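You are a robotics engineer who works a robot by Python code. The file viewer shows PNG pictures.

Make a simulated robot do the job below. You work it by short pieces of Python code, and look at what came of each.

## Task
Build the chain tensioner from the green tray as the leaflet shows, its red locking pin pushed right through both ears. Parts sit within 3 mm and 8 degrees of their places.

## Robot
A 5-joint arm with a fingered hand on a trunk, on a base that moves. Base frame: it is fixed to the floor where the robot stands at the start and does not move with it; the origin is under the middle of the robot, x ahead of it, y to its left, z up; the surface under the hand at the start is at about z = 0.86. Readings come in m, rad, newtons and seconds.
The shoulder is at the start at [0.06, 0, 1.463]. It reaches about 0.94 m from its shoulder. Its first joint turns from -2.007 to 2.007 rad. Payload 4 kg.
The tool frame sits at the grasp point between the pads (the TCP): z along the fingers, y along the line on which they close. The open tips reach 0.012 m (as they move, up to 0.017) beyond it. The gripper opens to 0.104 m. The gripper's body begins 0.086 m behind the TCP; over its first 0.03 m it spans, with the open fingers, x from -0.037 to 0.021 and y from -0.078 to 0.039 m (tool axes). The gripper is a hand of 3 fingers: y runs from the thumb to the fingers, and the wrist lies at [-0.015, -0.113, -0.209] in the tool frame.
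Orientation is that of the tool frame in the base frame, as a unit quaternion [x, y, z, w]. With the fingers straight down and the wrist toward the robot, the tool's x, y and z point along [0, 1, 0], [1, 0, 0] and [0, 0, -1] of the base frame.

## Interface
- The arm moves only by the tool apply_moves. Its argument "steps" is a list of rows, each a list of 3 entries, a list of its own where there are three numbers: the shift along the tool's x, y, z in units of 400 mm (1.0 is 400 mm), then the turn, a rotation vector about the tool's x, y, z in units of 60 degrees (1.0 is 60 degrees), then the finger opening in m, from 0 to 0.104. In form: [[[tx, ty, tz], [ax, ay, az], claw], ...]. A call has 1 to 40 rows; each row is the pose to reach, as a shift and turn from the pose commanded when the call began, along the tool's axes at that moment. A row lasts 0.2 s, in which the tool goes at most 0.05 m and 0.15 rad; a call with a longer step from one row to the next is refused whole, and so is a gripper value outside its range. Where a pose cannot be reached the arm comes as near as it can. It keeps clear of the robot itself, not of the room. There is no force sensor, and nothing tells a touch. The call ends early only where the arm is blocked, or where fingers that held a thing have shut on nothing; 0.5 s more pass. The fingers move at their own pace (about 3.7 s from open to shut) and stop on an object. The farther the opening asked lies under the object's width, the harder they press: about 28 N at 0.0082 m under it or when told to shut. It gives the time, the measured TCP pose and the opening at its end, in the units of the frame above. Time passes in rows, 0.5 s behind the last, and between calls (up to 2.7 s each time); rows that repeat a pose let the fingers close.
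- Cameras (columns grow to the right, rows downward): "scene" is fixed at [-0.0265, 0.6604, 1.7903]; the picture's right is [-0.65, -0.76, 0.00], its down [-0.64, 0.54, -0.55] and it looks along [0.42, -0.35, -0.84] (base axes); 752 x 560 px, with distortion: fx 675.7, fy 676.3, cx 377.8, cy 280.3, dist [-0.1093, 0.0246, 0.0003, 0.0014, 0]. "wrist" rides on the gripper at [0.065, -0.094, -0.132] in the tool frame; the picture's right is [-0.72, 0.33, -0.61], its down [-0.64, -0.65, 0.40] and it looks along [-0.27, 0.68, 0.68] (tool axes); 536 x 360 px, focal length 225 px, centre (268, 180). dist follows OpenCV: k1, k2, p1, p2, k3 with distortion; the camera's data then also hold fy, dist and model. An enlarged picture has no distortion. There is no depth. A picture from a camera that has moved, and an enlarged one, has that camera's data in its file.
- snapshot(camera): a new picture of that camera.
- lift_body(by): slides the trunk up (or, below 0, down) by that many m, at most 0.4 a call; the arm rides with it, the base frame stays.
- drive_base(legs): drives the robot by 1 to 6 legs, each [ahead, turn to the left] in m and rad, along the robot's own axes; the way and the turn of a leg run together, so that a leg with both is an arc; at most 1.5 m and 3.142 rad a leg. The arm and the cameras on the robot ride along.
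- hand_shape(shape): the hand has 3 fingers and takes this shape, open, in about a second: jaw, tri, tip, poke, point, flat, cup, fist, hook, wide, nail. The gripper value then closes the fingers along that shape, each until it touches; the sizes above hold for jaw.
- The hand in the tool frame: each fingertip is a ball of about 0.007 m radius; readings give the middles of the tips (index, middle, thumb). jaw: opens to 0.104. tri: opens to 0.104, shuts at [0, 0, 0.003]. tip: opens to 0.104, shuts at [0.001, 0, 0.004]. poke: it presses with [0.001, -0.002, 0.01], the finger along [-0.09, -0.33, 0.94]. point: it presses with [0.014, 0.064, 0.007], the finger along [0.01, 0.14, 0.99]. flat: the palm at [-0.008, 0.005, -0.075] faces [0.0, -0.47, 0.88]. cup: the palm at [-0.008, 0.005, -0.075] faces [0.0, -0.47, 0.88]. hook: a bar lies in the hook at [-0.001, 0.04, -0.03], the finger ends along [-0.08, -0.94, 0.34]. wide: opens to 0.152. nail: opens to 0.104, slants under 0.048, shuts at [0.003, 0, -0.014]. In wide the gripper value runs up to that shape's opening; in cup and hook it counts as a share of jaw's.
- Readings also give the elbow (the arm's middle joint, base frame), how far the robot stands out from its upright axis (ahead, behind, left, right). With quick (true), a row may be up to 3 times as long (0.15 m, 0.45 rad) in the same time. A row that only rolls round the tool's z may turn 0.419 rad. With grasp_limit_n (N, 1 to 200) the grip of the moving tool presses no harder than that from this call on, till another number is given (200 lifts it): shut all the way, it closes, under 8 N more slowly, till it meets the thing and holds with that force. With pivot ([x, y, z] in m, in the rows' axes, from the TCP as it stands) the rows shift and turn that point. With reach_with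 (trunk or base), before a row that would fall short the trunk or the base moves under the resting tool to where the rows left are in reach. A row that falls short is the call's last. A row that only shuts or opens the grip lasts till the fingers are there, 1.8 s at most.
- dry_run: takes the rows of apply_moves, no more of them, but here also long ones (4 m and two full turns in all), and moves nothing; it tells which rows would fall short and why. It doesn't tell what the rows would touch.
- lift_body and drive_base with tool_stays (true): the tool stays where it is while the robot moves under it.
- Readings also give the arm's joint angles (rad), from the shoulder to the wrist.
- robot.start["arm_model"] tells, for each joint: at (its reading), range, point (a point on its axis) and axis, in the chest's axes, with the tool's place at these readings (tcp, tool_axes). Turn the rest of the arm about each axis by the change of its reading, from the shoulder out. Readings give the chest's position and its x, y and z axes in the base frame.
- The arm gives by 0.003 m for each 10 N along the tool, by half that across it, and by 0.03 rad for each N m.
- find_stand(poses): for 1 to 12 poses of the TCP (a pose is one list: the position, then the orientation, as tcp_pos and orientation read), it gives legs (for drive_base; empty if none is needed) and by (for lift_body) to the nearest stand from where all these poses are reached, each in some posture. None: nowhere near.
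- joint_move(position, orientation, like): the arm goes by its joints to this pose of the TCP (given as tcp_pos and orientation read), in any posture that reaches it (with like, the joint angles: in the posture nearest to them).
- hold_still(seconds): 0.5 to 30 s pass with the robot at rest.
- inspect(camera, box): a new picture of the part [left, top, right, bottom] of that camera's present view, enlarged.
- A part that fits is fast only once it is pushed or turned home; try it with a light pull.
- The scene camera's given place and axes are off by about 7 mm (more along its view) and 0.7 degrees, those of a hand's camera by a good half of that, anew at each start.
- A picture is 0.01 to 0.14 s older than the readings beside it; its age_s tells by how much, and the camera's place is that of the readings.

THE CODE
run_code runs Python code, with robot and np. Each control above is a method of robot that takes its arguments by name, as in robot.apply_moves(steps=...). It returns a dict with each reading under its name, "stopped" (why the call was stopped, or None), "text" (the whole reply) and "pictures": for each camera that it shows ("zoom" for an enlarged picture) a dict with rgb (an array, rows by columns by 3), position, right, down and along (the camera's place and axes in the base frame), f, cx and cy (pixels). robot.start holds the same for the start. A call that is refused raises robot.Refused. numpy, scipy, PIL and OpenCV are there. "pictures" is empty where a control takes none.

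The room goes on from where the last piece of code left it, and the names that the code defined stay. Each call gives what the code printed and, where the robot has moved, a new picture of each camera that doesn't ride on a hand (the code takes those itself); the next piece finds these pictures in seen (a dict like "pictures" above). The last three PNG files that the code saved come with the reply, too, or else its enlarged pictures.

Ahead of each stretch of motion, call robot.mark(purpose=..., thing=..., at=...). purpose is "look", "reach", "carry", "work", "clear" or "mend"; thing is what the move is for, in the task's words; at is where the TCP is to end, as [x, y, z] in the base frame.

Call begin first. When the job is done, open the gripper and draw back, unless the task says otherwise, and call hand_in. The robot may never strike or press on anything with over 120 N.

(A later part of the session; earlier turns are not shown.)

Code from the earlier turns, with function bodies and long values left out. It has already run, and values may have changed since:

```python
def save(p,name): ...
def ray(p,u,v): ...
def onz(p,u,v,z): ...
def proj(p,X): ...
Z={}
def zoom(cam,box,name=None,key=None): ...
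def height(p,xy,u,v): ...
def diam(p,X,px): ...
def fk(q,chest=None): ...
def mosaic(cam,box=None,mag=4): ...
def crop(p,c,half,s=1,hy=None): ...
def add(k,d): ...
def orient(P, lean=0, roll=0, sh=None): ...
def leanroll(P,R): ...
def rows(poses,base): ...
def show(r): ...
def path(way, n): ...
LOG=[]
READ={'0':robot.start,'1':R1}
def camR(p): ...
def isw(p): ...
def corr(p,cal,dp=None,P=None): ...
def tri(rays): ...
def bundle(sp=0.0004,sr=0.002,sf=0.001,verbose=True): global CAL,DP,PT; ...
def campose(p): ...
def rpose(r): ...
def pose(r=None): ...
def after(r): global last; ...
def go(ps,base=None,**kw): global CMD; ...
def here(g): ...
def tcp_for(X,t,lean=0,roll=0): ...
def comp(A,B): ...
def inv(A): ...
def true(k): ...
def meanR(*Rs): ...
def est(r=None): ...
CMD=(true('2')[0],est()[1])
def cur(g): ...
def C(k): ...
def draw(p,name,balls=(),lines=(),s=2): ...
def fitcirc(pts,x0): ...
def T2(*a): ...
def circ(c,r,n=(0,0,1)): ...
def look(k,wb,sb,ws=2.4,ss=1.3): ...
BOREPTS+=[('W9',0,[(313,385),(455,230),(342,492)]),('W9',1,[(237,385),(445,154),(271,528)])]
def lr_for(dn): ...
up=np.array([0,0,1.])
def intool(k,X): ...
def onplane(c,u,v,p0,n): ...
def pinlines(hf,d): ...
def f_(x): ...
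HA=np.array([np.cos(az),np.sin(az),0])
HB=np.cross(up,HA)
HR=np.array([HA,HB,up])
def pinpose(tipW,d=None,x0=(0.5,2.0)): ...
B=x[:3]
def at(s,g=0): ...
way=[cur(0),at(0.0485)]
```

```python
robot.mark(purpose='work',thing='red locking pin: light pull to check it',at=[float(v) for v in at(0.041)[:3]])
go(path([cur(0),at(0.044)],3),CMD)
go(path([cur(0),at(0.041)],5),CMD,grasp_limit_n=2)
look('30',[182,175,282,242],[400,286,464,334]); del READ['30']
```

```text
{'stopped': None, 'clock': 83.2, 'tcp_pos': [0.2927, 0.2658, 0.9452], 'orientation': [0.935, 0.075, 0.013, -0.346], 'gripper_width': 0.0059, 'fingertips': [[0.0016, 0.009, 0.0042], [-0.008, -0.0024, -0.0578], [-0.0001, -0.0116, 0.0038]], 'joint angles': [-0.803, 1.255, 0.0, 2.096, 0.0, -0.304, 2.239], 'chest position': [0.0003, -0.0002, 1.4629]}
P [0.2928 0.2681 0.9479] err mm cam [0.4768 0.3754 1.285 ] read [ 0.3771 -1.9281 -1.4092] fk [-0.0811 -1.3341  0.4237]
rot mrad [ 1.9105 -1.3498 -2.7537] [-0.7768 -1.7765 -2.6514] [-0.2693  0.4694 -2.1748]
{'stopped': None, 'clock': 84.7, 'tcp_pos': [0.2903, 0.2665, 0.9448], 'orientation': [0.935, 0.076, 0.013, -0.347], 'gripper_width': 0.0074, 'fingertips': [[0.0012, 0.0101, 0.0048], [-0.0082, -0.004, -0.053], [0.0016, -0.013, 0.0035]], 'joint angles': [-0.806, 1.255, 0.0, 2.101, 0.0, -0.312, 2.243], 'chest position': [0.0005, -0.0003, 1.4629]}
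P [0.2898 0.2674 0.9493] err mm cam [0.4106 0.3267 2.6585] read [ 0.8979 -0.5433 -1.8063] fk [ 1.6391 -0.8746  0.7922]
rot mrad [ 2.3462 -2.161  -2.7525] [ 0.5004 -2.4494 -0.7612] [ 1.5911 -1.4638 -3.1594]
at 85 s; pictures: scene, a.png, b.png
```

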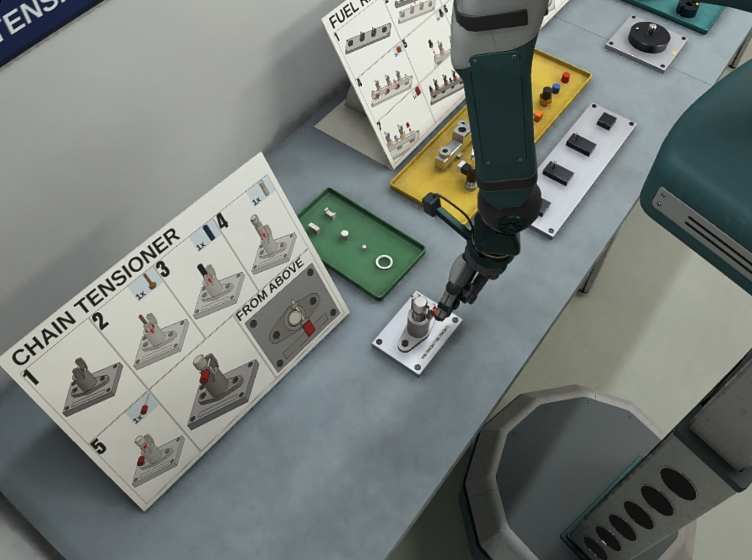

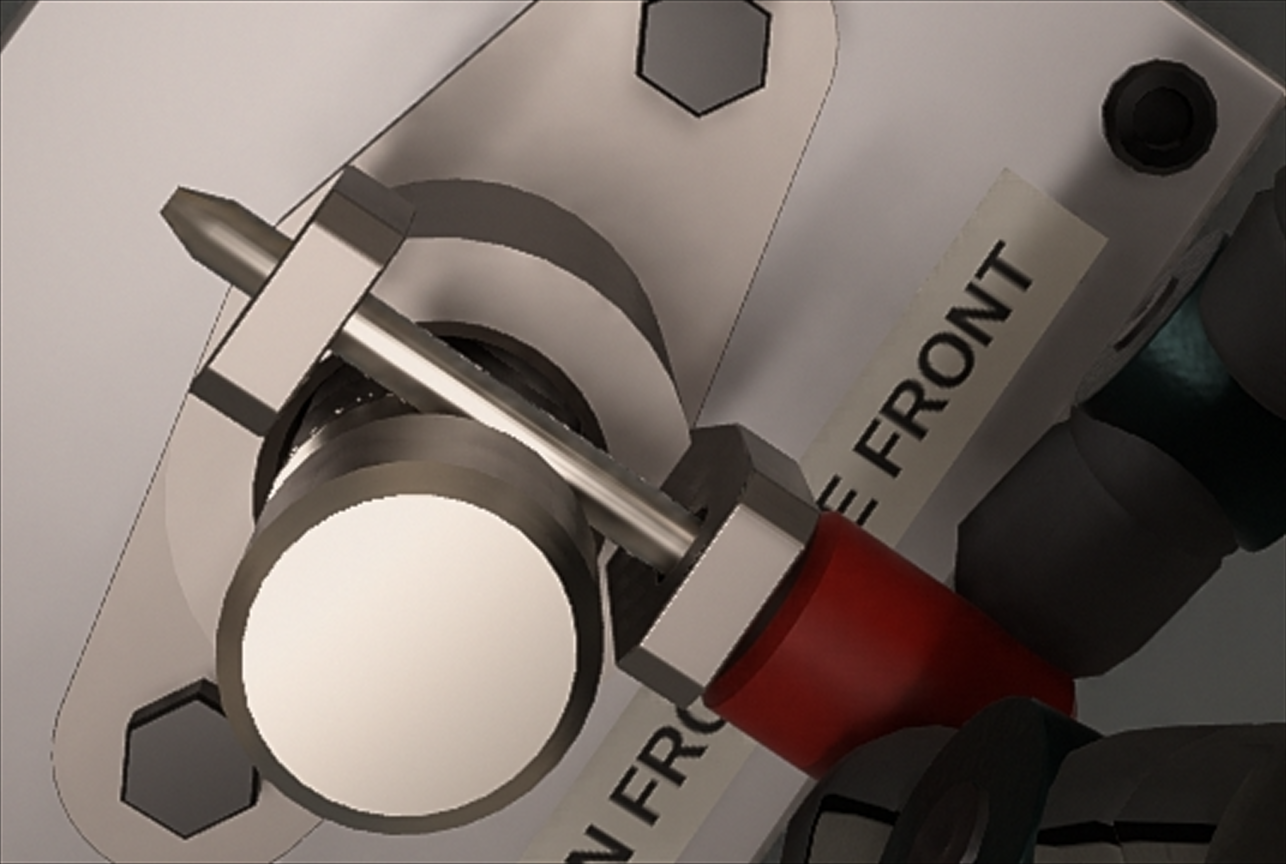

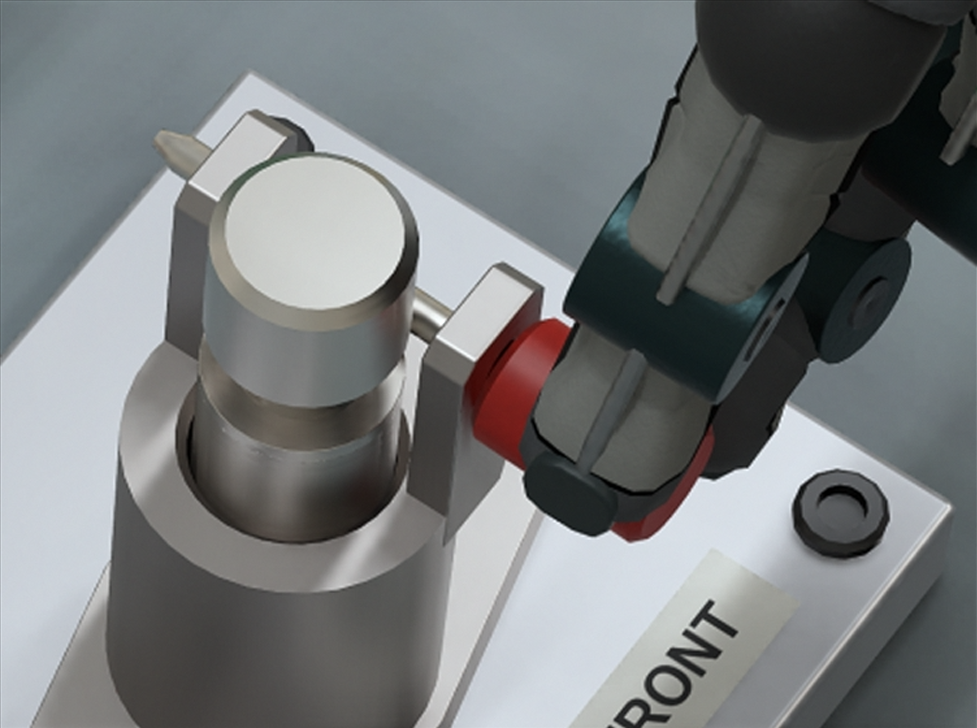

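```python
w=at(0.0445)
robot.mark(purpose='work',thing='red locking pin: press home',at=[float(v) for v in w[:3]])
go(path([cur(0),w],4),CMD)
robot.mark(purpose='clear',thing='red locking pin',at=CMD[0].tolist())
go([(CMD[0],CMD[1],0.028)],CMD)
look('31',[182,175,282,242],[400,286,464,334])
```

```text
{'stopped': None, 'clock': 85.8, 'tcp_pos': [0.291, 0.2664, 0.9457], 'orientation': [0.935, 0.076, 0.012, -0.346], 'gripper_width': 0.0084, 'fingertips': [[0.0012, 0.0101, 0.0048], [-0.009, -0.005, -0.051], [0.0, -0.0137, 0.0033]], 'joint angles': [-0.803, 1.255, 0.0, 2.094, 0.0, -0.304, 2.238], 'chest position': [0.0001, -0.0003, 1.4629]}
P [0.2906 0.2671 0.948 ] err mm cam [-2.2086 -0.754   1.3643] read [-1.8097 -1.4422 -0.9097] fk [ 0.0091 -0.6951  0.4601]
rot mrad [0.3977 0.3562 0.0006] [-0.8585 -0.5777 -0.0878] [ 1.198  -0.9655 -1.1787]
{'stopped': None, 'clock': 87.1, 'tcp_pos': [0.2931, 0.2686, 0.9457], 'orientation': [0.935, 0.076, 0.012, -0.346], 'gripper_width': 0.0276, 'fingertips': [[-0.0001, 0.0205, 0.0043], [-0.008, -0.0039, -0.0478], [0.0004, -0.0224, 0.0029]], 'joint angles': [-0.803, 1.258, 0.0, 2.089, 0.0, -0.302, 2.238], 'chest position': [0.0003, -0.0001, 1.4629]}
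P [0.2926 0.2672 0.9473] err mm cam [-0.2235 -0.6863  0.7109] read [ 0.2903  0.7578 -0.9097] fk [ 0.8466  0.1651 -0.6148]
rot mrad [ 0.8421 -0.6878 -1.7398] [-0.8585 -0.5777 -0.0878] [ 1.198  -0.9655 -1.1787]
at 87 s; pictures: scene, a.png, b.png
```

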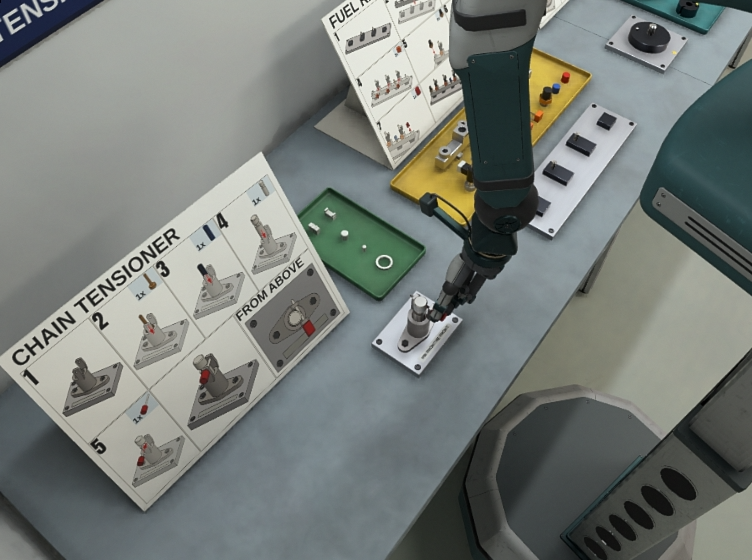

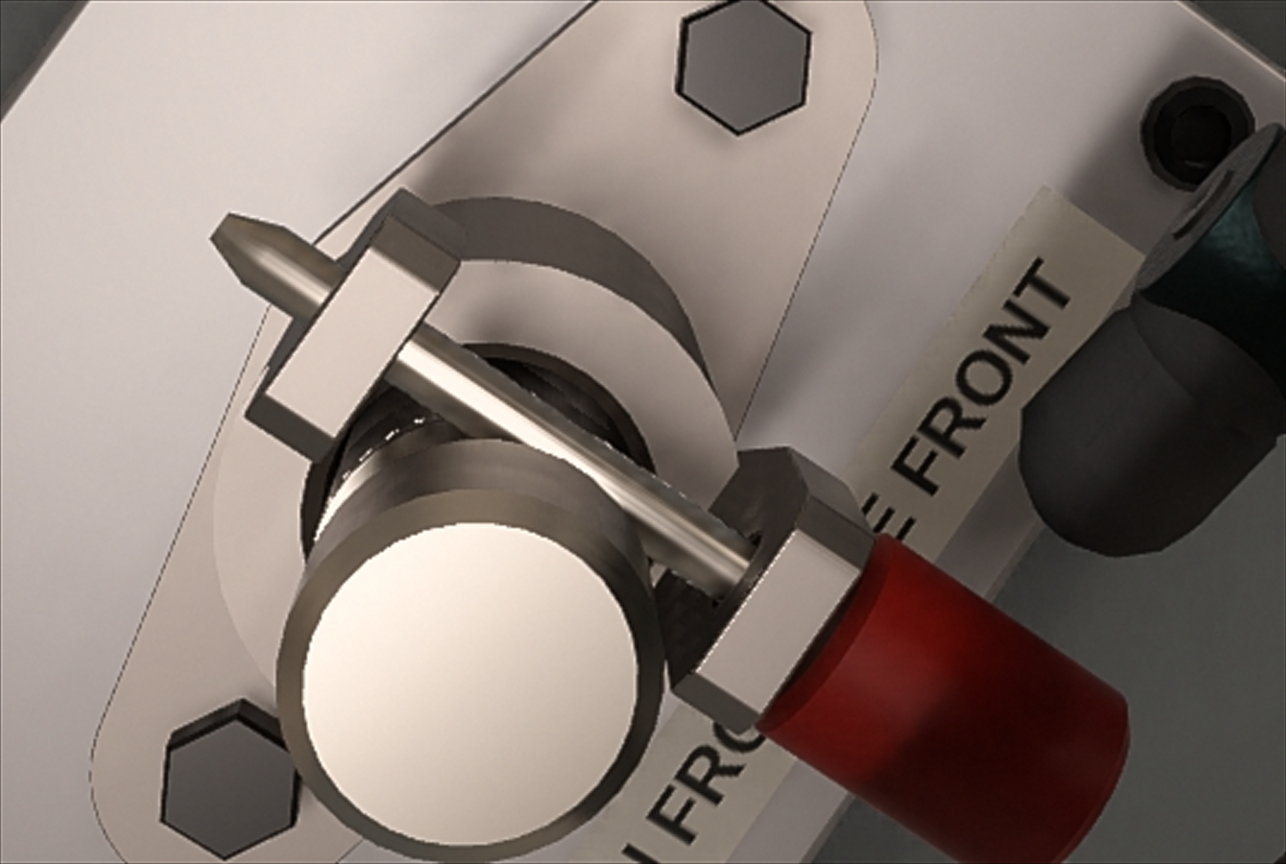

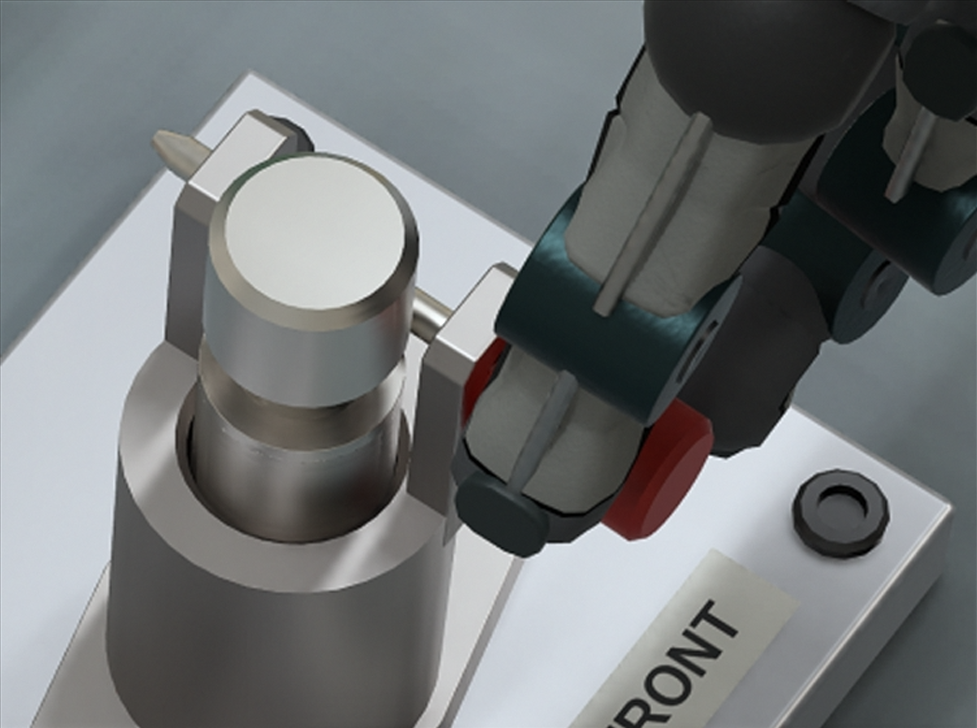

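```python
add('W31',dict(fOL=(265,390),fIL=(334,437),fIR=(439,292),fOR=(371,246),nIL=(695,671),nOL=(759,713),nOR=(861,572),nIR=(796,530),s2=(1200,135)))
sd=bundle(sp=0.0008,verbose=False); x,f=fitcirc(BOREPTS,[*B,0.0117,0.017]); B=x[:3]
c=CMD[0]; lr=leanroll(*CMD)[0]; zt_=CMD[1][:,2]
P1=c-HA*0.012-zt_*0.018; T=c-HA*0.02-HB*0.09+up*0.10
robot.mark(purpose='clear',thing='finished chain tensioner',at=T.tolist())
ps=path([cur(0.028),[*P1,*lr,0.034],[*T,lr[0]-0.05,lr[1]-0.2,0.07]],11)
d=robot.dry_run(steps=rows(ps,CMD)); print(d['text'])
if 'every row' in d['text']: go(ps,CMD)
Z['s32']=crop(zoom('scene',[400,286,464,334]),(376,280),376,1.3,280); save(Z['s32'],'a.png')
print('plunger top',(height(C('s32'),B[:2],315,232)-B)*1e3)
t_,e=T2(('W31',220,225),('s31',159,138)); print('tip',HR@(t_-PT['nH'])*1e3,e)
zoom('scene',[290,30,650,385],'b.png')
```

```text
every row is in reach
fingertips at the last pose, as now bent (base frame): [[0.297, 0.162, 1.029], [0.282, 0.146, 1.083], [0.29, 0.194, 1.058]]
{'stopped': None, 'clock': 89.8, 'tcp_pos': [0.2936, 0.1764, 1.0457], 'orientation': [0.934, 0.062, 0.046, -0.349], 'gripper_width': 0.0714, 'fingertips': [[-0.0002, 0.0401, 0.0039], [-0.0091, -0.0031, -0.0474], [-0.0003, -0.0433, 0.0034]], 'joint angles': [-0.56, 0.97, 0.0, 2.485, 0.0, -0.461, 2.044], 'chest position': [0.0002, -0.0, 1.4629]}
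P [0.294  0.1767 1.0483] err mm cam [0.2319 1.0147 1.7191] read [-0.2093  0.7478 -0.9097] fk [ 0.0691 -0.2425 -0.0083]
rot mrad [ 3.7829 -0.6232 -7.6859] [-1.7116 -0.2523 -4.5336] [ 2.2264 -1.5937 -6.3396]
plunger top [-0.0694 -0.0654 39.332 ]
tip [40.9267 -0.3719  1.1037] [np.float64(0.00016531252318007213), np.float64(0.0001653125231800299)]
at 90 s; pictures: scene, a.png, b.png
```

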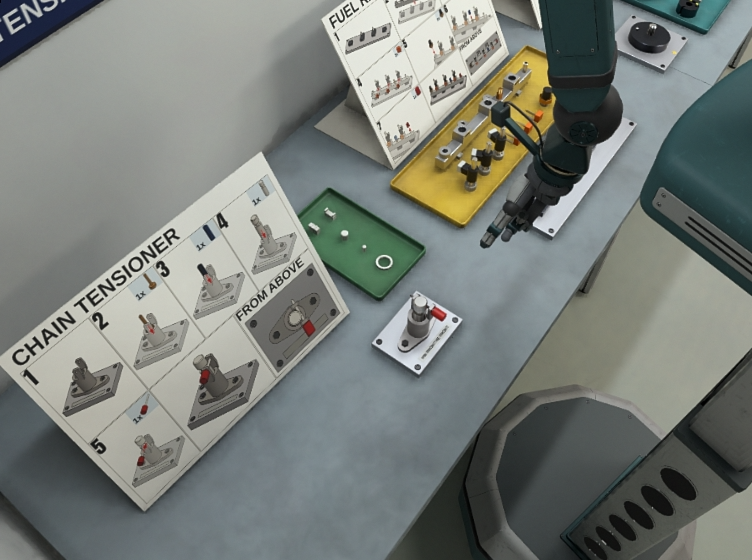

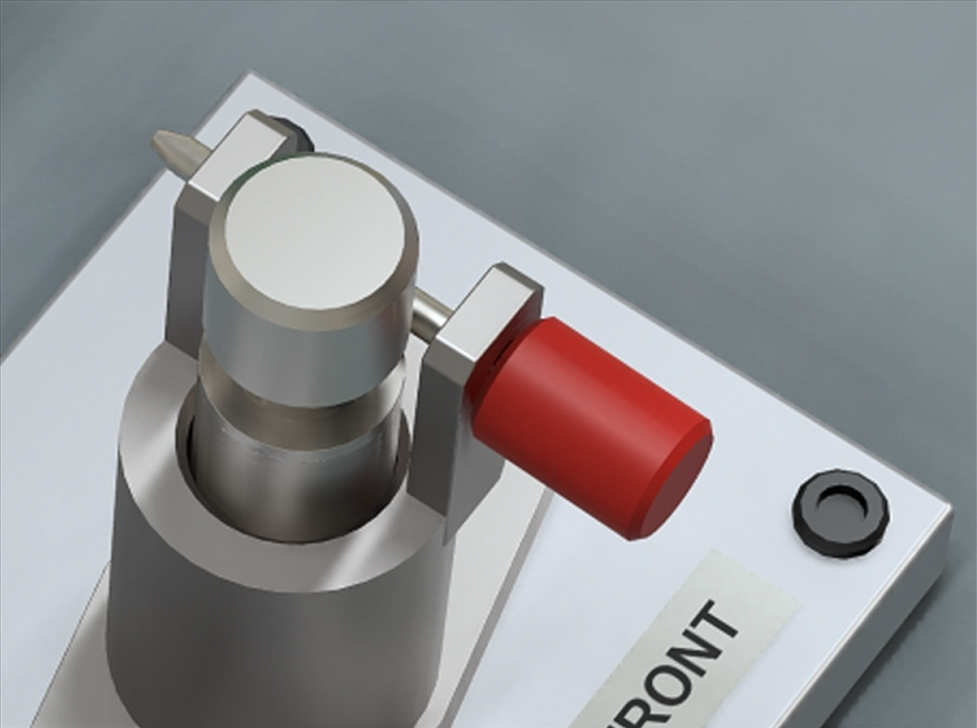

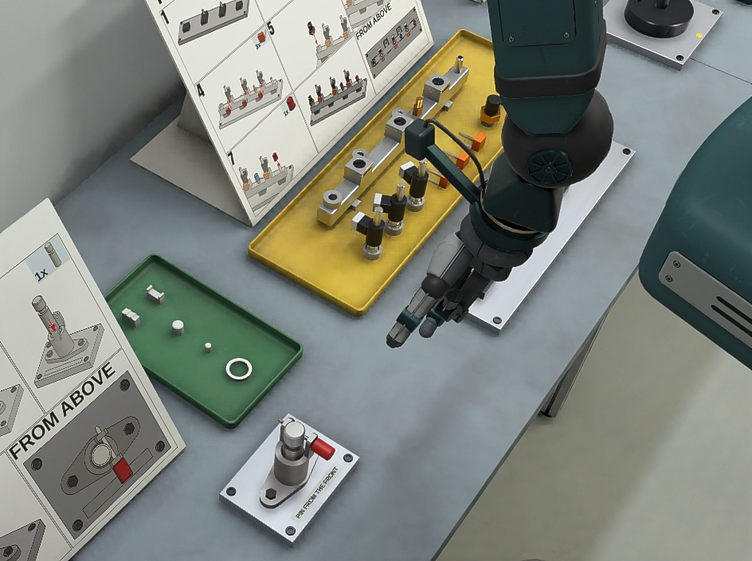

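Request:
hand_in()

```text
Handed in.
```

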